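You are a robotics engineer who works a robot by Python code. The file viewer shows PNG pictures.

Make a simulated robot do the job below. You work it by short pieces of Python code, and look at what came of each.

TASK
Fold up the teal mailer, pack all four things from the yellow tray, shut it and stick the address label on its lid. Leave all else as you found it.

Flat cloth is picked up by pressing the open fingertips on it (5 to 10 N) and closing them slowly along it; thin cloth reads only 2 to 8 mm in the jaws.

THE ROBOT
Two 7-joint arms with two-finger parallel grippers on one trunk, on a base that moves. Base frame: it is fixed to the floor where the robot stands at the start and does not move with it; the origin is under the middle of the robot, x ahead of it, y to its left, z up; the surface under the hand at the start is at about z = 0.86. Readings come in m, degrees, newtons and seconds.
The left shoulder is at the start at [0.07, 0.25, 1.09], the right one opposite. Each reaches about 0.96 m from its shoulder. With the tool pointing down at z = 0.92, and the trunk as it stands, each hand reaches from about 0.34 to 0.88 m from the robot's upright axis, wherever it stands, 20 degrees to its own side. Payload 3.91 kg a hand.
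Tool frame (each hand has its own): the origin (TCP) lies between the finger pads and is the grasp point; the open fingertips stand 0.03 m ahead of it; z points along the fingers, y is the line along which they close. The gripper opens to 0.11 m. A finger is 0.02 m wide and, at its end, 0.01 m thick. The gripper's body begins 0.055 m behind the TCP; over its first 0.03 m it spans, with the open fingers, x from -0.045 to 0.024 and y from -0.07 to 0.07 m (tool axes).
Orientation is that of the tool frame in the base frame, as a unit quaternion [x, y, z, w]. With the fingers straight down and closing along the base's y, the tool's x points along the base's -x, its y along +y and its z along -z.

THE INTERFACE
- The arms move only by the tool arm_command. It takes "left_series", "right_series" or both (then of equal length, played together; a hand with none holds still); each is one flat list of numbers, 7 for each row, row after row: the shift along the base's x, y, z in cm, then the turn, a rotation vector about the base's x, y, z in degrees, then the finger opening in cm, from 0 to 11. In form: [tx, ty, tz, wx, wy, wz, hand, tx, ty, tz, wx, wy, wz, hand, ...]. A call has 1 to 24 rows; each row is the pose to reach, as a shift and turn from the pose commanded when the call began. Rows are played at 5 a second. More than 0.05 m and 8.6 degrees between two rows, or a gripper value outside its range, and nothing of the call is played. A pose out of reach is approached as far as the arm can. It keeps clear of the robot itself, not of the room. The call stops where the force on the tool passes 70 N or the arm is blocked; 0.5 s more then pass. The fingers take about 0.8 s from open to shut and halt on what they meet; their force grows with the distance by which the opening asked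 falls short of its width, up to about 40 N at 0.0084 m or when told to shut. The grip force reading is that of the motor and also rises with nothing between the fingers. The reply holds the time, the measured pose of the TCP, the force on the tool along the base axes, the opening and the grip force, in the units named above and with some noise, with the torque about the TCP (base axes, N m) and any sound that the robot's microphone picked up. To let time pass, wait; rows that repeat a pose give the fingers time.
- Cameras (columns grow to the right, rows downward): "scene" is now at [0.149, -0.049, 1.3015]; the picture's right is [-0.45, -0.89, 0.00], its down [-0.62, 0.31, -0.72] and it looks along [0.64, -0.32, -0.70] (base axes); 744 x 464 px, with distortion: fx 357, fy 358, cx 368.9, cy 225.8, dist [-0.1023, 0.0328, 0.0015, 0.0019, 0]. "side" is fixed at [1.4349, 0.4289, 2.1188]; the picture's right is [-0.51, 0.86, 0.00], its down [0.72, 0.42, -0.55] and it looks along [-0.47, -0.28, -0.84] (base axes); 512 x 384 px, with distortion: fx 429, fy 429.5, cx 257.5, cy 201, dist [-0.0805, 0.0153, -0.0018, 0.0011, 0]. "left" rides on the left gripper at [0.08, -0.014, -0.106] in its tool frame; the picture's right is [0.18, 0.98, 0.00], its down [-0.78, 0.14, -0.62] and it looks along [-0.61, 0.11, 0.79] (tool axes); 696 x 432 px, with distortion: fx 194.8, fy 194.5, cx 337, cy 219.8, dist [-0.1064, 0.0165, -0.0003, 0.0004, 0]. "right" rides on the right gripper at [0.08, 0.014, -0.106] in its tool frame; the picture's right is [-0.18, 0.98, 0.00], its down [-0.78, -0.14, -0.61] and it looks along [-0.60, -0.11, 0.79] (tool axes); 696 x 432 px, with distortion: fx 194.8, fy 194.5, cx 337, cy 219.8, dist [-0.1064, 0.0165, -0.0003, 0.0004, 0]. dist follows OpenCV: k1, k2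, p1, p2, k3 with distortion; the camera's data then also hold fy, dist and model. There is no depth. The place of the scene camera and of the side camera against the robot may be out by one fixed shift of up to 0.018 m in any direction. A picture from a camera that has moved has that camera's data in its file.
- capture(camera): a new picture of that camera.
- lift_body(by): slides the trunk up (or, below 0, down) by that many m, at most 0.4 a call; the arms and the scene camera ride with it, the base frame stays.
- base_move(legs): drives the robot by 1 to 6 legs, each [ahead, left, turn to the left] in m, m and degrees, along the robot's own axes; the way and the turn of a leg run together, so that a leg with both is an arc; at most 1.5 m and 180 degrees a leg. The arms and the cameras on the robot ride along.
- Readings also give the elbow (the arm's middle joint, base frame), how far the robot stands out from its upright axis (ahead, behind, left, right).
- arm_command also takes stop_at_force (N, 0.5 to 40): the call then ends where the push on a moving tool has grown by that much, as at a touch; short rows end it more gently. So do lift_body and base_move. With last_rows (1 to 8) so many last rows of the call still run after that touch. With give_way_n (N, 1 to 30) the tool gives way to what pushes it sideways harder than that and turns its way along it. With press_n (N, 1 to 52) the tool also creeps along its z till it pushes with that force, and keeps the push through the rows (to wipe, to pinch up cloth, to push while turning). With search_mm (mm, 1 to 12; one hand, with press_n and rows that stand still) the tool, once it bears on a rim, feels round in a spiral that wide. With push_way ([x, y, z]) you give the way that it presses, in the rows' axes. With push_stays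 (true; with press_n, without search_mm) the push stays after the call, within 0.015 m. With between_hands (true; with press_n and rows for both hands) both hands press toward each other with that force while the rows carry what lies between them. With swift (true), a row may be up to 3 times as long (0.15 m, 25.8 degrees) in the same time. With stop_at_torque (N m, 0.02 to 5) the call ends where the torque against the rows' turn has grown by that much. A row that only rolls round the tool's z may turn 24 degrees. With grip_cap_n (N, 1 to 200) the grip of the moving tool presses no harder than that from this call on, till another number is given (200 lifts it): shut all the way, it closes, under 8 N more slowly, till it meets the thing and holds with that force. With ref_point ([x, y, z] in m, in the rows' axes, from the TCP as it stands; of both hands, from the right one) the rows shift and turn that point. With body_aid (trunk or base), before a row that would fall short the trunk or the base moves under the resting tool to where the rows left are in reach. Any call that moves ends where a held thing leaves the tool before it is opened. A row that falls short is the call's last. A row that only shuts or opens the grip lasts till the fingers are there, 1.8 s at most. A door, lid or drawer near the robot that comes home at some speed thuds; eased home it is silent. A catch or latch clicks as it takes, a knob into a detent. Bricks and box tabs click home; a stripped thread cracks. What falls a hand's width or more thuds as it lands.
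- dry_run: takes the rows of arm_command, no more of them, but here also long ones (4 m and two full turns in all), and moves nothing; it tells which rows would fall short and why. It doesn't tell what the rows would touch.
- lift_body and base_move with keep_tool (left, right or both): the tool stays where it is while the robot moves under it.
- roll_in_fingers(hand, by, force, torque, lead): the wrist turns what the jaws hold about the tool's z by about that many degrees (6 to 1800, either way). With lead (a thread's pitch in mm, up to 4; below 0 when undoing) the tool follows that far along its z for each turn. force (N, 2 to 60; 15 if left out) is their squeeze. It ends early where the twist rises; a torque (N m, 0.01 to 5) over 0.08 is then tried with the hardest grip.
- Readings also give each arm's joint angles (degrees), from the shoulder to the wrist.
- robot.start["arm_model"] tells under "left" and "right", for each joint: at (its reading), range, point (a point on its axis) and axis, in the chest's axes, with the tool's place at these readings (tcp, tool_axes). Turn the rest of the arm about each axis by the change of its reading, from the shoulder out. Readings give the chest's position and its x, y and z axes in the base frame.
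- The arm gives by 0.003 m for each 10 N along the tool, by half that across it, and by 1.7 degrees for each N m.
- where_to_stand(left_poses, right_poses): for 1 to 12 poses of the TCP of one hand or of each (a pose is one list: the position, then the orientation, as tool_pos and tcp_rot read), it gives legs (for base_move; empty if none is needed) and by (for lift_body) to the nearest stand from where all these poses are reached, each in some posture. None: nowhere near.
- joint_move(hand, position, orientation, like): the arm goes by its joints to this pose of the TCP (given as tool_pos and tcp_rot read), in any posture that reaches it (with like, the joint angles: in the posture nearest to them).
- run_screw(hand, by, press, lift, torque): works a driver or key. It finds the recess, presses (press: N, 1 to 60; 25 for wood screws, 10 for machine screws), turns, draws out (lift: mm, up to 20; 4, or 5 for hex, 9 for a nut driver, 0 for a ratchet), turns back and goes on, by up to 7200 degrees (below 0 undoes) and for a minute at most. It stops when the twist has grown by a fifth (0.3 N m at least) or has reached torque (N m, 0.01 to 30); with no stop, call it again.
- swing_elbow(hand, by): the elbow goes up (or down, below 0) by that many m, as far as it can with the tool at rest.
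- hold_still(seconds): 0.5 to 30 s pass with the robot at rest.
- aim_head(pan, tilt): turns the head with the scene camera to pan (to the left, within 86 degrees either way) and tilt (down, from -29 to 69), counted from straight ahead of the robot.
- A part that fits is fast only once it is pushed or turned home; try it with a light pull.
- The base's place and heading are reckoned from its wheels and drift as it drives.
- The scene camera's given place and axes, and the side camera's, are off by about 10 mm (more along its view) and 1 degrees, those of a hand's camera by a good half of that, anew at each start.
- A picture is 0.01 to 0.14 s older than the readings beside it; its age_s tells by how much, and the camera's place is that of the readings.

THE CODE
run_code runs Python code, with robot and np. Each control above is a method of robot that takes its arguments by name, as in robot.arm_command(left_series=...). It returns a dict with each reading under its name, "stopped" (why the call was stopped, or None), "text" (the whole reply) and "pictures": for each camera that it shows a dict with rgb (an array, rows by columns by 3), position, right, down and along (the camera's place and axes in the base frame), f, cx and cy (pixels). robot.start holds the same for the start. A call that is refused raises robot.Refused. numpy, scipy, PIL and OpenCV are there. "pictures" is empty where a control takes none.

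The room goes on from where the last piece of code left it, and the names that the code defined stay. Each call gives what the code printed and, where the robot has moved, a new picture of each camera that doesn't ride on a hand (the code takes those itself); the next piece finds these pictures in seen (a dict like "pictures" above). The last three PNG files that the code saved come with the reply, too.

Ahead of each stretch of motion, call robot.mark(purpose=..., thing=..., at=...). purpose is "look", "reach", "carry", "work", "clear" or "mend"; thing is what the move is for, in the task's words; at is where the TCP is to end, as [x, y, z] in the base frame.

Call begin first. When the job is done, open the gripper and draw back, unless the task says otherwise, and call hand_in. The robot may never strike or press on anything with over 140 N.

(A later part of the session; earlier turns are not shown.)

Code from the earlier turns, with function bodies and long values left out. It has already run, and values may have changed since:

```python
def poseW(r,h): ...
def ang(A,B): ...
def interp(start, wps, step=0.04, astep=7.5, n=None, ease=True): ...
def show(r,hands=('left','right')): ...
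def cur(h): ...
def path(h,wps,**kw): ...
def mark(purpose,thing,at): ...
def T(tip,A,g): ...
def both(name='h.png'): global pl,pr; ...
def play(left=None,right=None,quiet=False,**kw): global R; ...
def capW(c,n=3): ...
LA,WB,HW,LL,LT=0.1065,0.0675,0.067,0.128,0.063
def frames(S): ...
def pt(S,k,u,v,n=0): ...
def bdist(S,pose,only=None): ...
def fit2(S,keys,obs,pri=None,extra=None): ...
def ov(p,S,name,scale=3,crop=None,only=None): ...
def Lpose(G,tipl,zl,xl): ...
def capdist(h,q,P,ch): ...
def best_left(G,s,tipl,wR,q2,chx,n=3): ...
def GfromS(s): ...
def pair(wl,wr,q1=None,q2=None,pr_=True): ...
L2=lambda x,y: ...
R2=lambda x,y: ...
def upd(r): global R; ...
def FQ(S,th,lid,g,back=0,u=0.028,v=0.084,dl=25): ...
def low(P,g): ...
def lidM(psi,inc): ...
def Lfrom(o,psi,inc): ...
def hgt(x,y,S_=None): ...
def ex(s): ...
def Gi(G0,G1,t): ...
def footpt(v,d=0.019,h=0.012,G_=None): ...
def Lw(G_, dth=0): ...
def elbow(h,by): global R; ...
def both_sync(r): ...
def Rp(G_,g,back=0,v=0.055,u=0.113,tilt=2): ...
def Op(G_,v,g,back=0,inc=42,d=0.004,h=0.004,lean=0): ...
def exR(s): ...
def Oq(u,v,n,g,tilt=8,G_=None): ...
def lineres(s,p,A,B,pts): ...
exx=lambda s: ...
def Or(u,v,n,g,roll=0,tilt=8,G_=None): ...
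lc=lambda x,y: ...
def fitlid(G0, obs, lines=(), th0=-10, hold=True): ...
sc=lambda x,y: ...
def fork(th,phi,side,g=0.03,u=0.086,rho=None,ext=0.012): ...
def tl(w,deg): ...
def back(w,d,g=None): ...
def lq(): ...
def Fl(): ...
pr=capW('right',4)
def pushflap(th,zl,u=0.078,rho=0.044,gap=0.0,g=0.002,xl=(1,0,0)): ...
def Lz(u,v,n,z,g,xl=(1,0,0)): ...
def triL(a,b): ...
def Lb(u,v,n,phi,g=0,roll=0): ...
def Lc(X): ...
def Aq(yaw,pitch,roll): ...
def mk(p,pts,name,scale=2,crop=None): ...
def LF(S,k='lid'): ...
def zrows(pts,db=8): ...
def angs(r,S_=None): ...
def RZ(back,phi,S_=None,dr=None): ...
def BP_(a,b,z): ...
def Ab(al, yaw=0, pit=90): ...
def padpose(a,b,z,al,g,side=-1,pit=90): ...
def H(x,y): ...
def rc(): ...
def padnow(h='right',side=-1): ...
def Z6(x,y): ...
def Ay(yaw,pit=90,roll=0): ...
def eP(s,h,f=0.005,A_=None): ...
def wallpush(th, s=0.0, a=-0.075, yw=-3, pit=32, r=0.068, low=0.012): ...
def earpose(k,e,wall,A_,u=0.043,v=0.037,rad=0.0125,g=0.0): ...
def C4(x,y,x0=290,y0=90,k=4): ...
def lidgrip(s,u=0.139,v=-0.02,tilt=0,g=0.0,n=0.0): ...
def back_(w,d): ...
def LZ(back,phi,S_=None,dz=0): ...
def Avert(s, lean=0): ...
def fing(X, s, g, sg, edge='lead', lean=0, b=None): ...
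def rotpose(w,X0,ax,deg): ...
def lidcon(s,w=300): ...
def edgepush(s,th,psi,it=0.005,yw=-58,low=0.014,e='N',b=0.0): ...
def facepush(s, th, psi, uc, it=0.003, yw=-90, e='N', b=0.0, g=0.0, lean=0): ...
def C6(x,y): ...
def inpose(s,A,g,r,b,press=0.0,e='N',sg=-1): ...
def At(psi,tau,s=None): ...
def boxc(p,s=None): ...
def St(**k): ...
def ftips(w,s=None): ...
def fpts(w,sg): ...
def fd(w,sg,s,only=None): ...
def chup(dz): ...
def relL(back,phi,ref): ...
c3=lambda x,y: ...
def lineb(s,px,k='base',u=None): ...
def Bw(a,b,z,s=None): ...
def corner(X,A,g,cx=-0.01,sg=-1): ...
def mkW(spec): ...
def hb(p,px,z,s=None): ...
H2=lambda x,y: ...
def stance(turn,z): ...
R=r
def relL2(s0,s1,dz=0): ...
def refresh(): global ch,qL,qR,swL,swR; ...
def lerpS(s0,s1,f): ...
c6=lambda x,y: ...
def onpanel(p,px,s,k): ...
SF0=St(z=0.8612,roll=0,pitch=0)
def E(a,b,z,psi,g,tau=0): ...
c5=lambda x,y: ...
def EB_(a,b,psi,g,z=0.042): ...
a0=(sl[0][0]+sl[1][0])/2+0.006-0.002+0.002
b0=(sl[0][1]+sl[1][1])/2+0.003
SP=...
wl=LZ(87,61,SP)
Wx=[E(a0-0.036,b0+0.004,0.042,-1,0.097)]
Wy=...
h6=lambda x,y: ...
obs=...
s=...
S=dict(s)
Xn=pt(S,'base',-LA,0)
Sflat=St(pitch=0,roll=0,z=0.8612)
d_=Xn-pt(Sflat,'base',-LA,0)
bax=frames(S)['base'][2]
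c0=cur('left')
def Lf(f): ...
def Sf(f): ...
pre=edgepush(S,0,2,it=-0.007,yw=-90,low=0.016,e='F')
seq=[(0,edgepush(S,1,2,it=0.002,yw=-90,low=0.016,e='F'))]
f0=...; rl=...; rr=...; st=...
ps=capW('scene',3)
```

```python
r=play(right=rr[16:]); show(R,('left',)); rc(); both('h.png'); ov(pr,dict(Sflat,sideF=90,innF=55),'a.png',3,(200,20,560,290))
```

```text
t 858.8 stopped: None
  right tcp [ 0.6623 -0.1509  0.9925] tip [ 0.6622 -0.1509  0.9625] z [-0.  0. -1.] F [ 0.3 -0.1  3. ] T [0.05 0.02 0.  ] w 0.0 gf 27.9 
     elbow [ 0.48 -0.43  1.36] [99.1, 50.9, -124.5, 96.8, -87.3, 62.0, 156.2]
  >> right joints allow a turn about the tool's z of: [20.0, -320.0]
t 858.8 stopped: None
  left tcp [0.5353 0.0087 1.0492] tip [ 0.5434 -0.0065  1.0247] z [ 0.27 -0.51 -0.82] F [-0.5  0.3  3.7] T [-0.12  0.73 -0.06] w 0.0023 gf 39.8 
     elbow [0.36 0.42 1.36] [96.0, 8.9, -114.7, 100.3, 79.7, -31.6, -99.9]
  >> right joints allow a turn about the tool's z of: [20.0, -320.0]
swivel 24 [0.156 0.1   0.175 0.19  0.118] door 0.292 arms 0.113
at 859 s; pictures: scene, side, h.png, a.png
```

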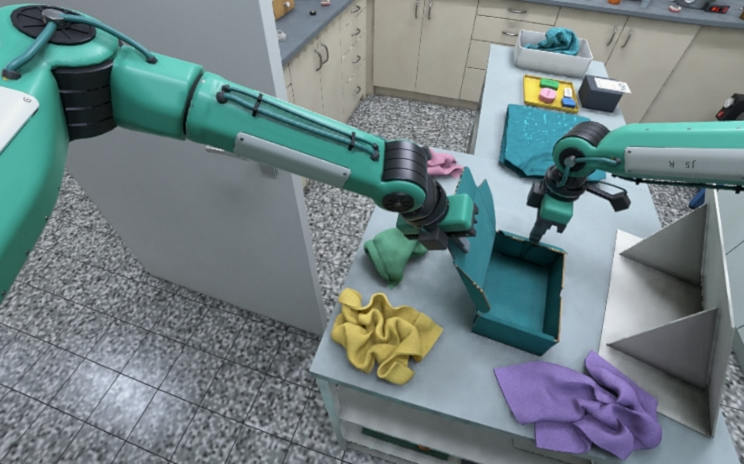

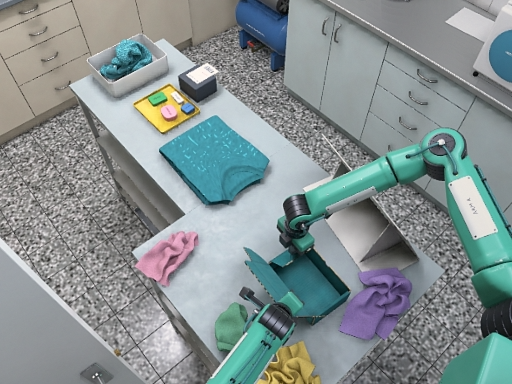

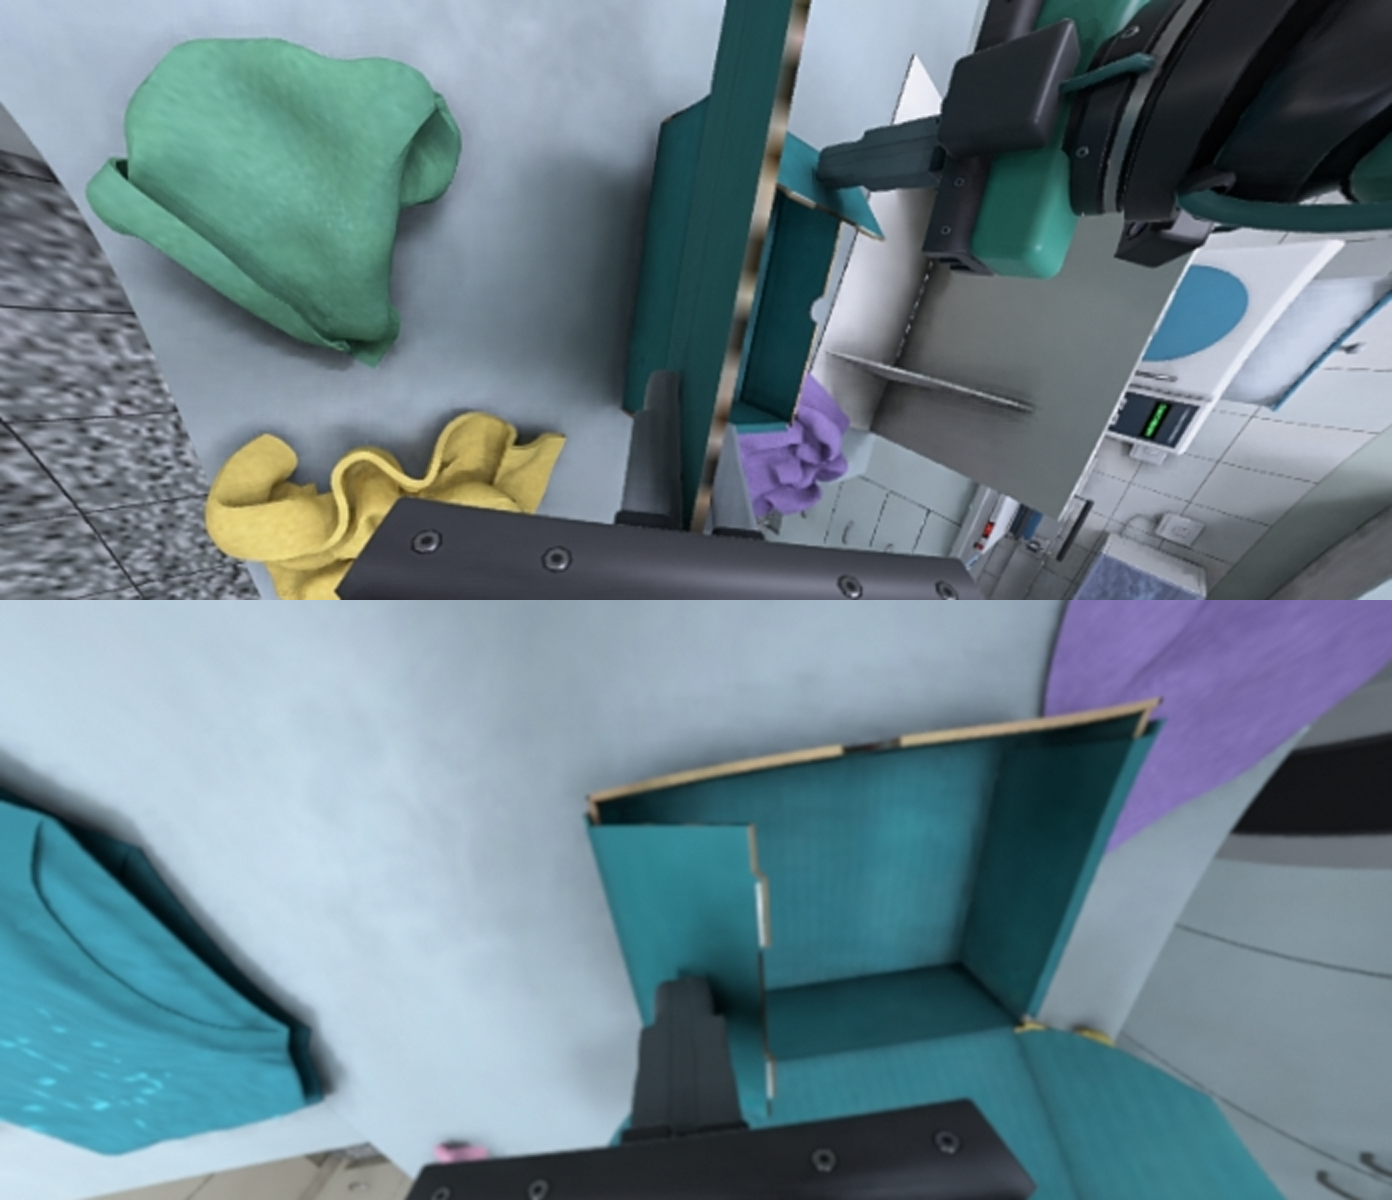

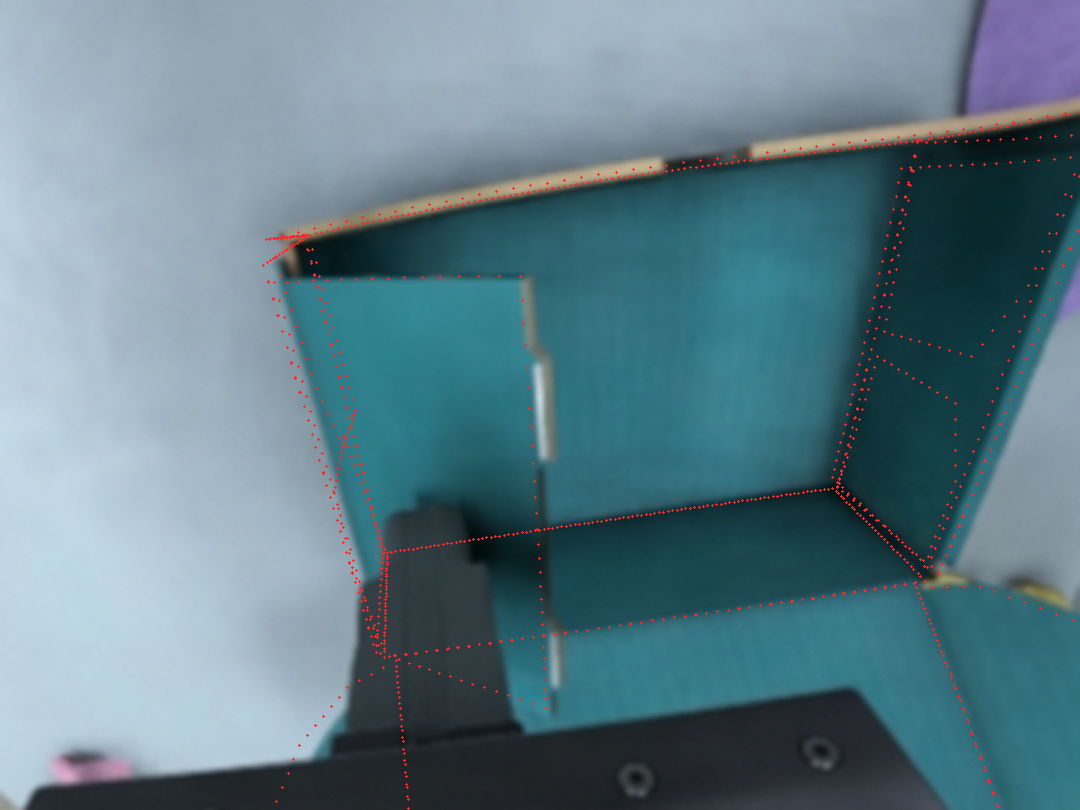

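```python
d_=Bw(-0.0025,0,0,Sflat)-Bw(0,0,0,Sflat); Sflat['x']+=d_[0]; Sflat['y']+=d_[1]
AF=At(-90,0,Sflat)
def PF(a,z,g): return T(Bw(a+g/2,0,z,Sflat),AF,g)
print(ftips(cur('right'),Sflat))
seq=[(PF(0.074,0.090,0.024),3),(PF(0.071,0.079,0.048),4),(PF(0.070,0.075,0.05),1),(PF(0.072,0.061,0.046),2),(PF(0.079,0.046,0.037),3)]
rr=[]; st=cur('right')
for w,k in seq: rr+=interp(st,[w],n=k,ease=False); st=w
mark('work','far side wall of the mailer',rr[-1][0])
r=play(right=rr+[rr[-1]]); show(R,('left',)); rc(); both('h.png'); ov(pr,dict(Sflat,sideF=90,innF=138),'a.png',3,(200,20,560,290))
```

```text
[array([0.0809, 0.    , 0.1002]), array([0.0809, 0.    , 0.1002])]
t 862.0 stopped: None
  right tcp [ 0.6813 -0.1534  0.9375] tip [ 0.6813 -0.1532  0.9075] z [-0.  0. -1.] F [-0.2  1.2  3.4] T [ 0.04  0.09 -0.02] w 0.0368 gf 0.8 
     elbow [ 0.49 -0.41  1.33] [92.5, 48.0, -124.1, 89.8, -88.0, 57.3, 153.7]
  >> right joints allow a turn about the tool's z of: [20.0, -320.0]
t 862.0 stopped: None
  left tcp [0.5356 0.0081 1.0501] tip [ 0.5439 -0.0071  1.0256] z [ 0.28 -0.51 -0.82] F [2.2 0.7 4.2] T [-0.2   0.46  0.04] w 0.0023 gf 40.3 
     elbow [0.36 0.42 1.36] [95.9, 8.9, -114.7, 100.4, 78.7, -31.5, -99.2]
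  >> right joints allow a turn about the tool's z of: [20.0, -320.0]
swivel 26 [0.131 0.07  0.176 0.207 0.138] door 0.292 arms 0.144
at 862 s; pictures: scene, side, h.png, a.png
```

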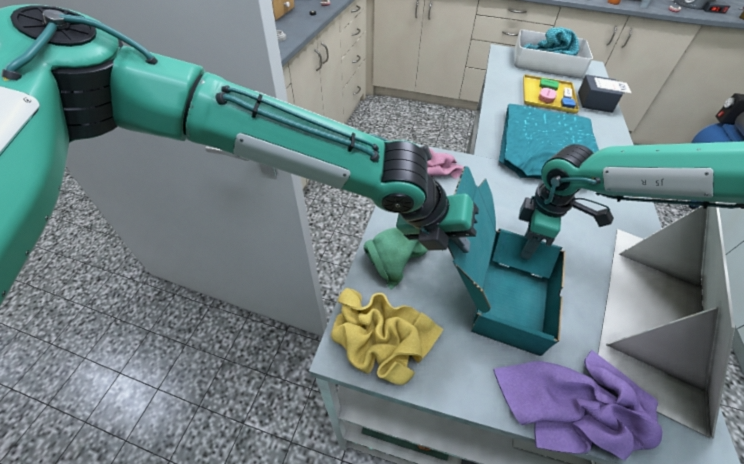

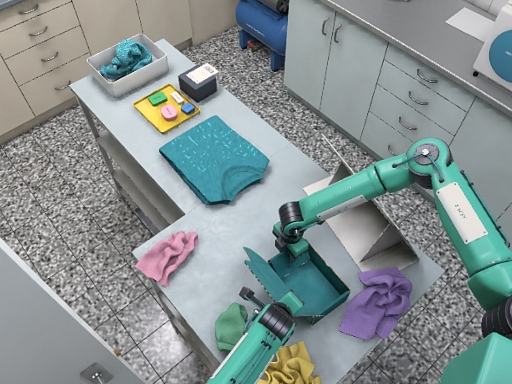

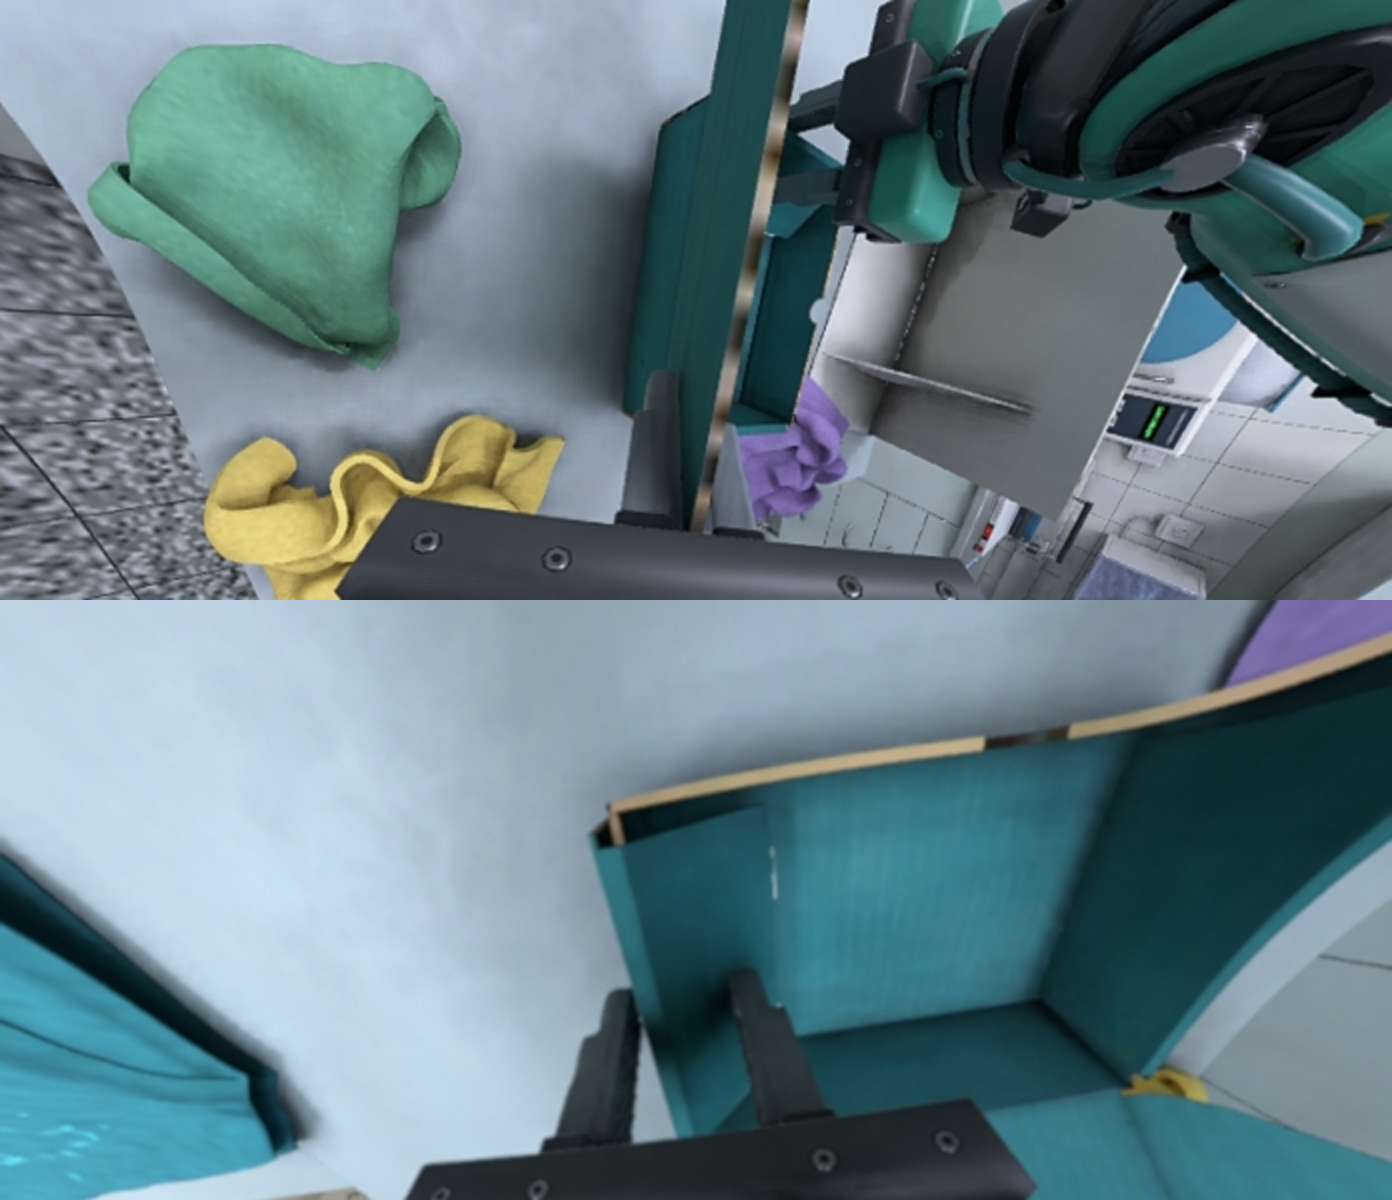

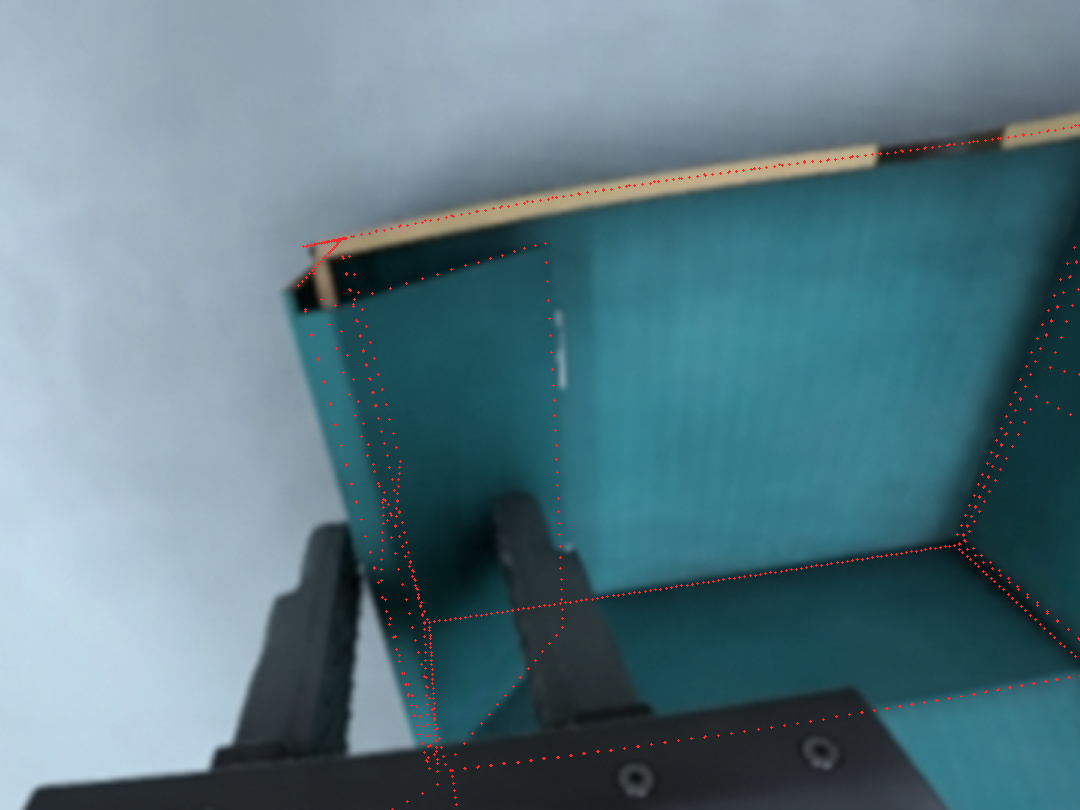

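```python
seq=[(PF(0.087,0.041,0.025),2),(PF(0.094,0.0405,0.015),2),(PF(0.102,0.0425,0.003),3)]
rr=[]; st=cur('right')
for w,k in seq: rr+=interp(st,[w],n=k,ease=False); st=w
r=play(right=rr+[rr[-1]]*3); show(R,('left',)); print(ftips(poseW(R,'right')+(R['right_width'],),Sflat))
if R['right_width']<0.0098:
    w=T(Bw(0.1035,0,0.018,Sflat),AF,0.0)
    r=play(right=path('right',[w],n=7)+[w]*2,stop_at_force=25,grip_cap_n=10); print(ftips(poseW(R,'right')+(R['right_width'],),Sflat))
both('h.png')
```

```text
t 864.5 stopped: None
  right tcp [ 0.6857 -0.1531  0.9341] tip [ 0.6852 -0.153   0.9041] z [-0.02  0.   -1.  ] F [-3.5 -0.1  3.4] T [ 0.03  0.57 -0.05] w 0.013 gf 32.0 
     elbow [ 0.49 -0.4   1.32] [91.6, 47.3, -123.6, 87.8, -86.4, 58.0, 151.6]
  >> right joints allow a turn about the tool's z of: [20.0, -320.0]
t 864.5 stopped: None
  left tcp [0.5353 0.0083 1.0502] tip [ 0.5438 -0.0068  1.0257] z [ 0.28 -0.5  -0.82] F [0.9 0.4 5.4] T [-0.2   0.31  0.09] w 0.0023 gf 39.6 
     elbow [0.36 0.42 1.36] [95.9, 8.9, -114.7, 100.5, 78.0, -31.5, -98.6]
  >> right joints allow a turn about the tool's z of: [20.0, -320.0]
[array([0.1075, 0.0001, 0.0428]), array([0.0945, 0.0001, 0.043 ])]
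at 865 s; pictures: scene, side, h.png
```

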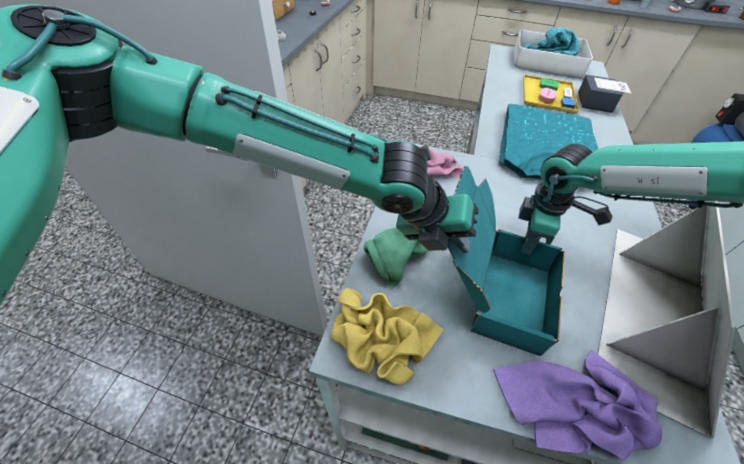

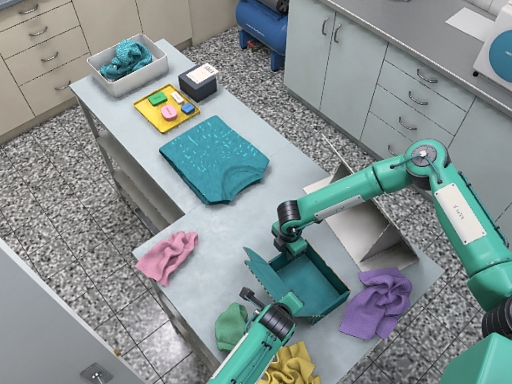

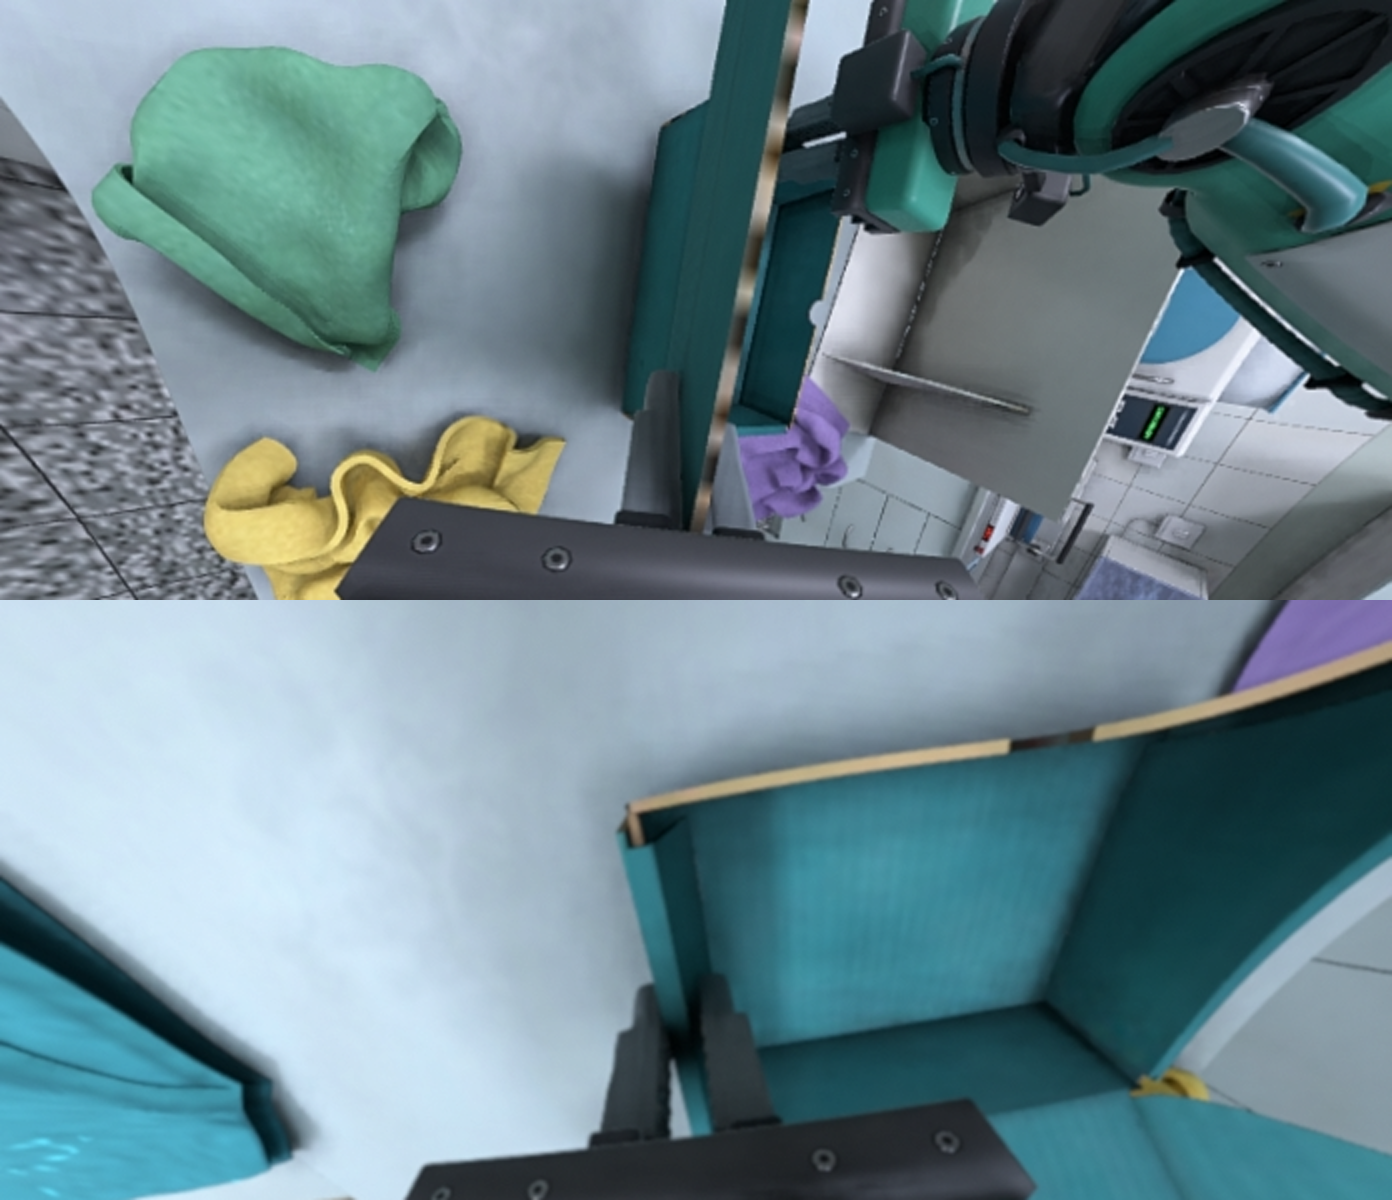

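```python
w=T(Bw(0.1025,0,0.0465,Sflat),AF,0.0)
r=play(right=path('right',[w],n=3)+[w]*3); show(R,('left',)); print(ftips(poseW(R,'right')+(R['right_width'],),Sflat))
if R['right_width']<0.0098:
    w=T(Bw(0.1028,0,0.018,Sflat),AF,0.0)
    r=play(right=path('right',[w],n=7)+[w]*2,stop_at_force=25,grip_cap_n=10); print(ftips(poseW(R,'right')+(R['right_width'],),Sflat))
both('h.png')
```

```text
t 865.8 stopped: None
  right tcp [ 0.6855 -0.1527  0.9373] tip [ 0.6853 -0.1529  0.9073] z [-0.01 -0.   -1.  ] F [ 2.2 -2.6 -1.4] T [-0.16  0.27 -0.02] w 0.0119 gf 28.9 
     elbow [ 0.49 -0.4   1.33] [92.1, 47.4, -123.8, 88.4, -87.3, 58.1, 152.7]
  >> right joints allow a turn about the tool's z of: [20.0, -320.0]
t 865.8 stopped: None
  left tcp [0.5368 0.0077 1.0496] tip [ 0.5454 -0.0075  1.0252] z [ 0.29 -0.51 -0.81] F [-2.3  1.6  5. ] T [-0.2  -0.03  0.14] w 0.0023 gf 39.6 
     elbow [0.36 0.42 1.36] [95.9, 9.1, -114.8, 100.9, 76.9, -31.3, -97.8]
  >> right joints allow a turn about the tool's z of: [20.0, -320.0]
[array([0.1071, 0.0003, 0.0461]), array([0.0952, 0.0003, 0.0461])]
at 866 s; pictures: scene, side, h.png
```

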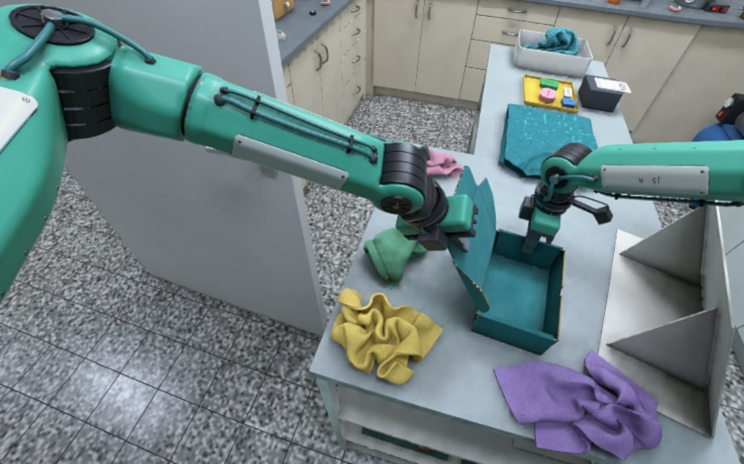

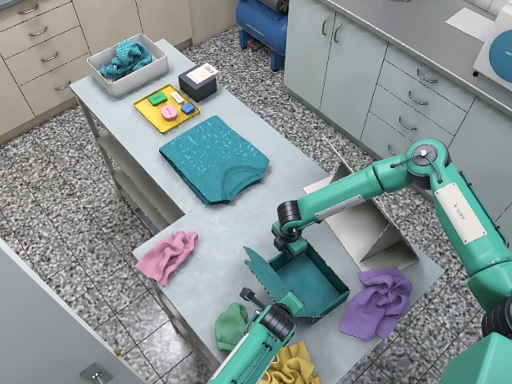

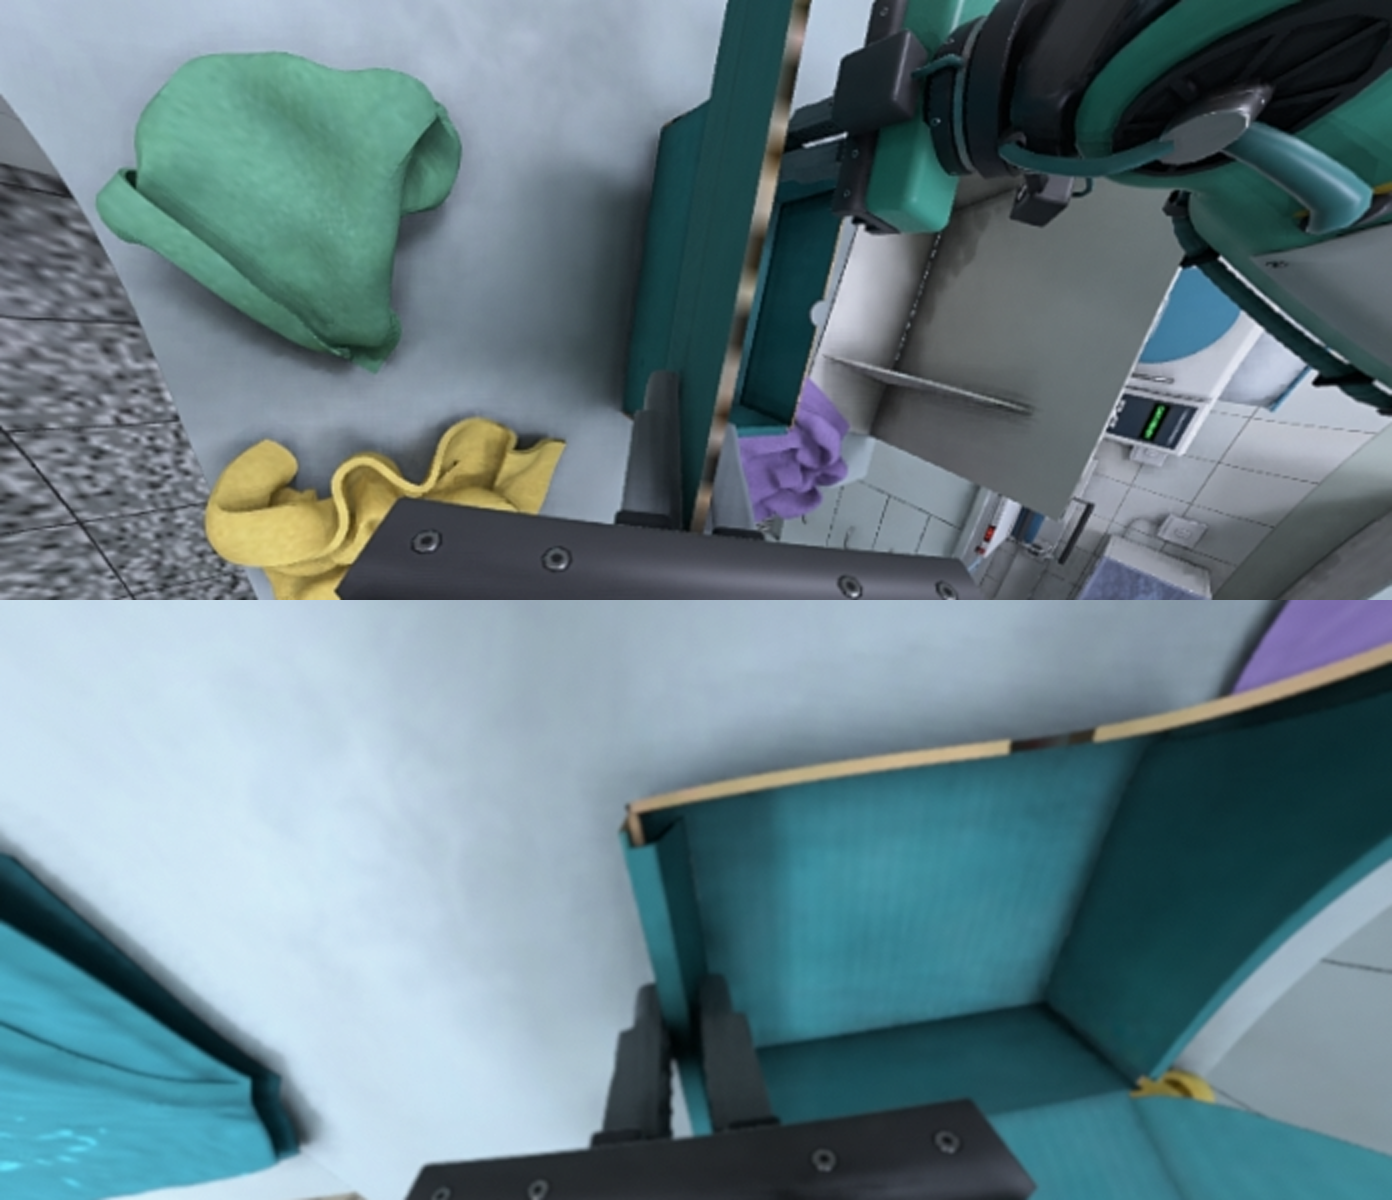

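```python
w1=T(Bw(0.1005,0,0.045,Sflat),AF,0.019); w2=T(Bw(0.0995,0,0.020,Sflat),AF,0.022); w3=T(Bw(0.103,0,0.022,Sflat),AF,0.0)
rr=[w1,w1]+interp(w1,[w2],n=3)+interp(w2,[w3],n=3)+[w3]*3
r=play(right=rr); show(R,('left',)); print(ftips(poseW(R,'right')+(R['right_width'],),Sflat))
both('h.png')
```

```text
t 868.1 stopped: None
  right tcp [ 0.6853 -0.1521  0.9139] tip [ 0.6853 -0.152   0.8839] z [-0.  0. -1.] F [-0.2 -1.1  0.8] T [0.08 0.04 0.01] w 0.0083 gf 38.8 
     elbow [ 0.5  -0.4   1.31] [88.7, 46.2, -123.8, 86.0, -88.4, 55.0, 152.4]
  >> right joints allow a turn about the tool's z of: [20.0, -320.0]
t 868.1 stopped: None
  left tcp [0.5365 0.0077 1.0493] tip [ 0.5449 -0.0075  1.0248] z [ 0.28 -0.51 -0.82] F [-1.7  1.8  6.4] T [-0.2  -0.02  0.32] w 0.0023 gf 40.2 
     elbow [0.36 0.42 1.36] [95.3, 8.8, -115.1, 100.3, 77.2, -31.2, -98.2]
  >> right joints allow a turn about the tool's z of: [20.0, -320.0]
[array([0.1052, 0.0011, 0.0227]), array([0.0969, 0.0011, 0.0227])]
at 868 s; pictures: scene, side, h.png
```

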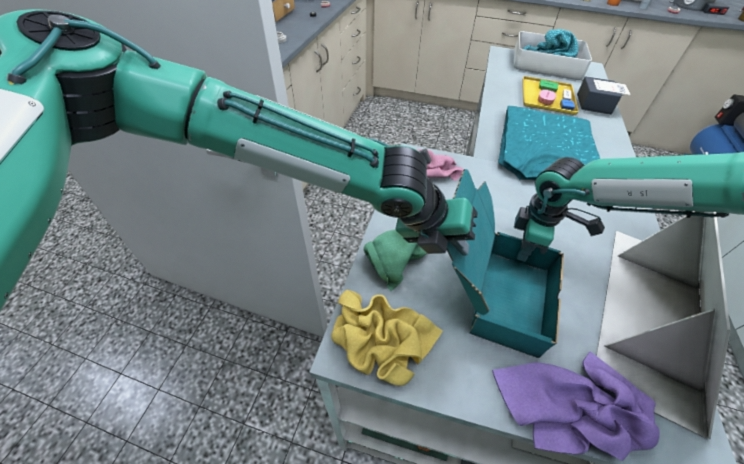

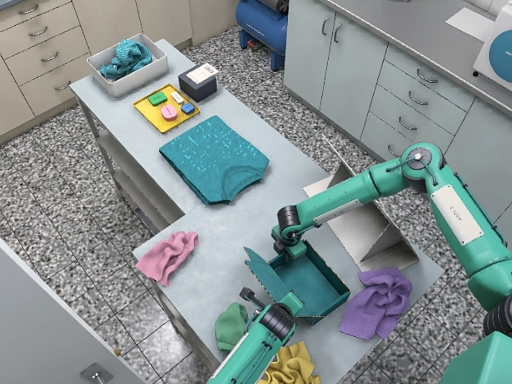

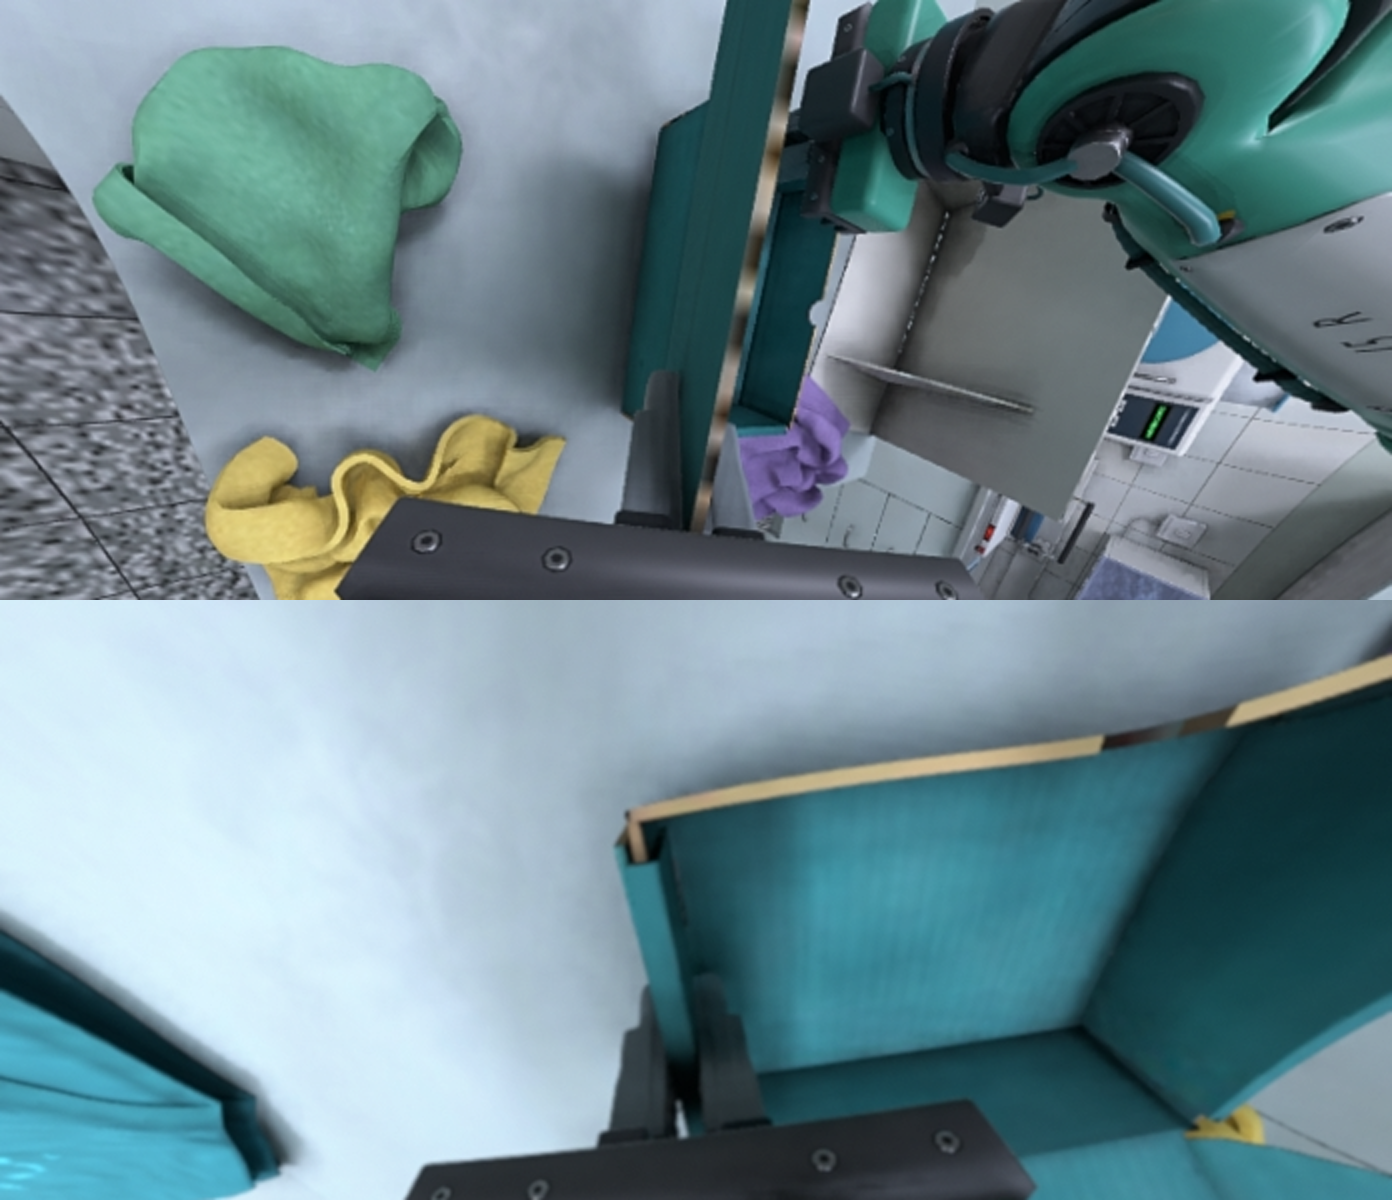

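```python
w=T(Bw(0.1018,0,0.003,Sflat),AF,0.0)
r=play(right=path('right',[w],n=6)+[w]*2,stop_at_force=22,grip_cap_n=10); show(R,('left',)); print(ftips(poseW(R,'right')+(R['right_width'],),Sflat))
both('h.png')
```

```text
t 869.9 stopped: None
  right tcp [ 0.6859 -0.1516  0.9022] tip [ 0.6861 -0.1515  0.8722] z [ 0.01  0.   -1.  ] F [-2.  -0.2 14.3] T [0.01 0.09 0.06] w 0.0097 gf 11.4 
     elbow [ 0.5  -0.39  1.31] [87.3, 45.5, -123.7, 84.7, -88.8, 54.0, 152.4]
  >> right joints allow a turn about the tool's z of: [20.0, -320.0]
  >> heard: click, click
t 869.9 stopped: None
  left tcp [0.5367 0.008  1.0493] tip [ 0.5453 -0.0071  1.0248] z [ 0.29 -0.5  -0.82] F [1.  1.6 4.7] T [-0.06  0.6  -0.12] w 0.0023 gf 40.1 
     elbow [0.36 0.42 1.36] [95.2, 8.7, -115.2, 100.2, 76.6, -31.1, -97.8]
  >> right joints allow a turn about the tool's z of: [20.0, -320.0]
  >> heard: click, click
[array([0.1066, 0.0017, 0.011 ]), array([0.0969, 0.0017, 0.011 ])]
at 870 s; pictures: scene, side, h.png
```

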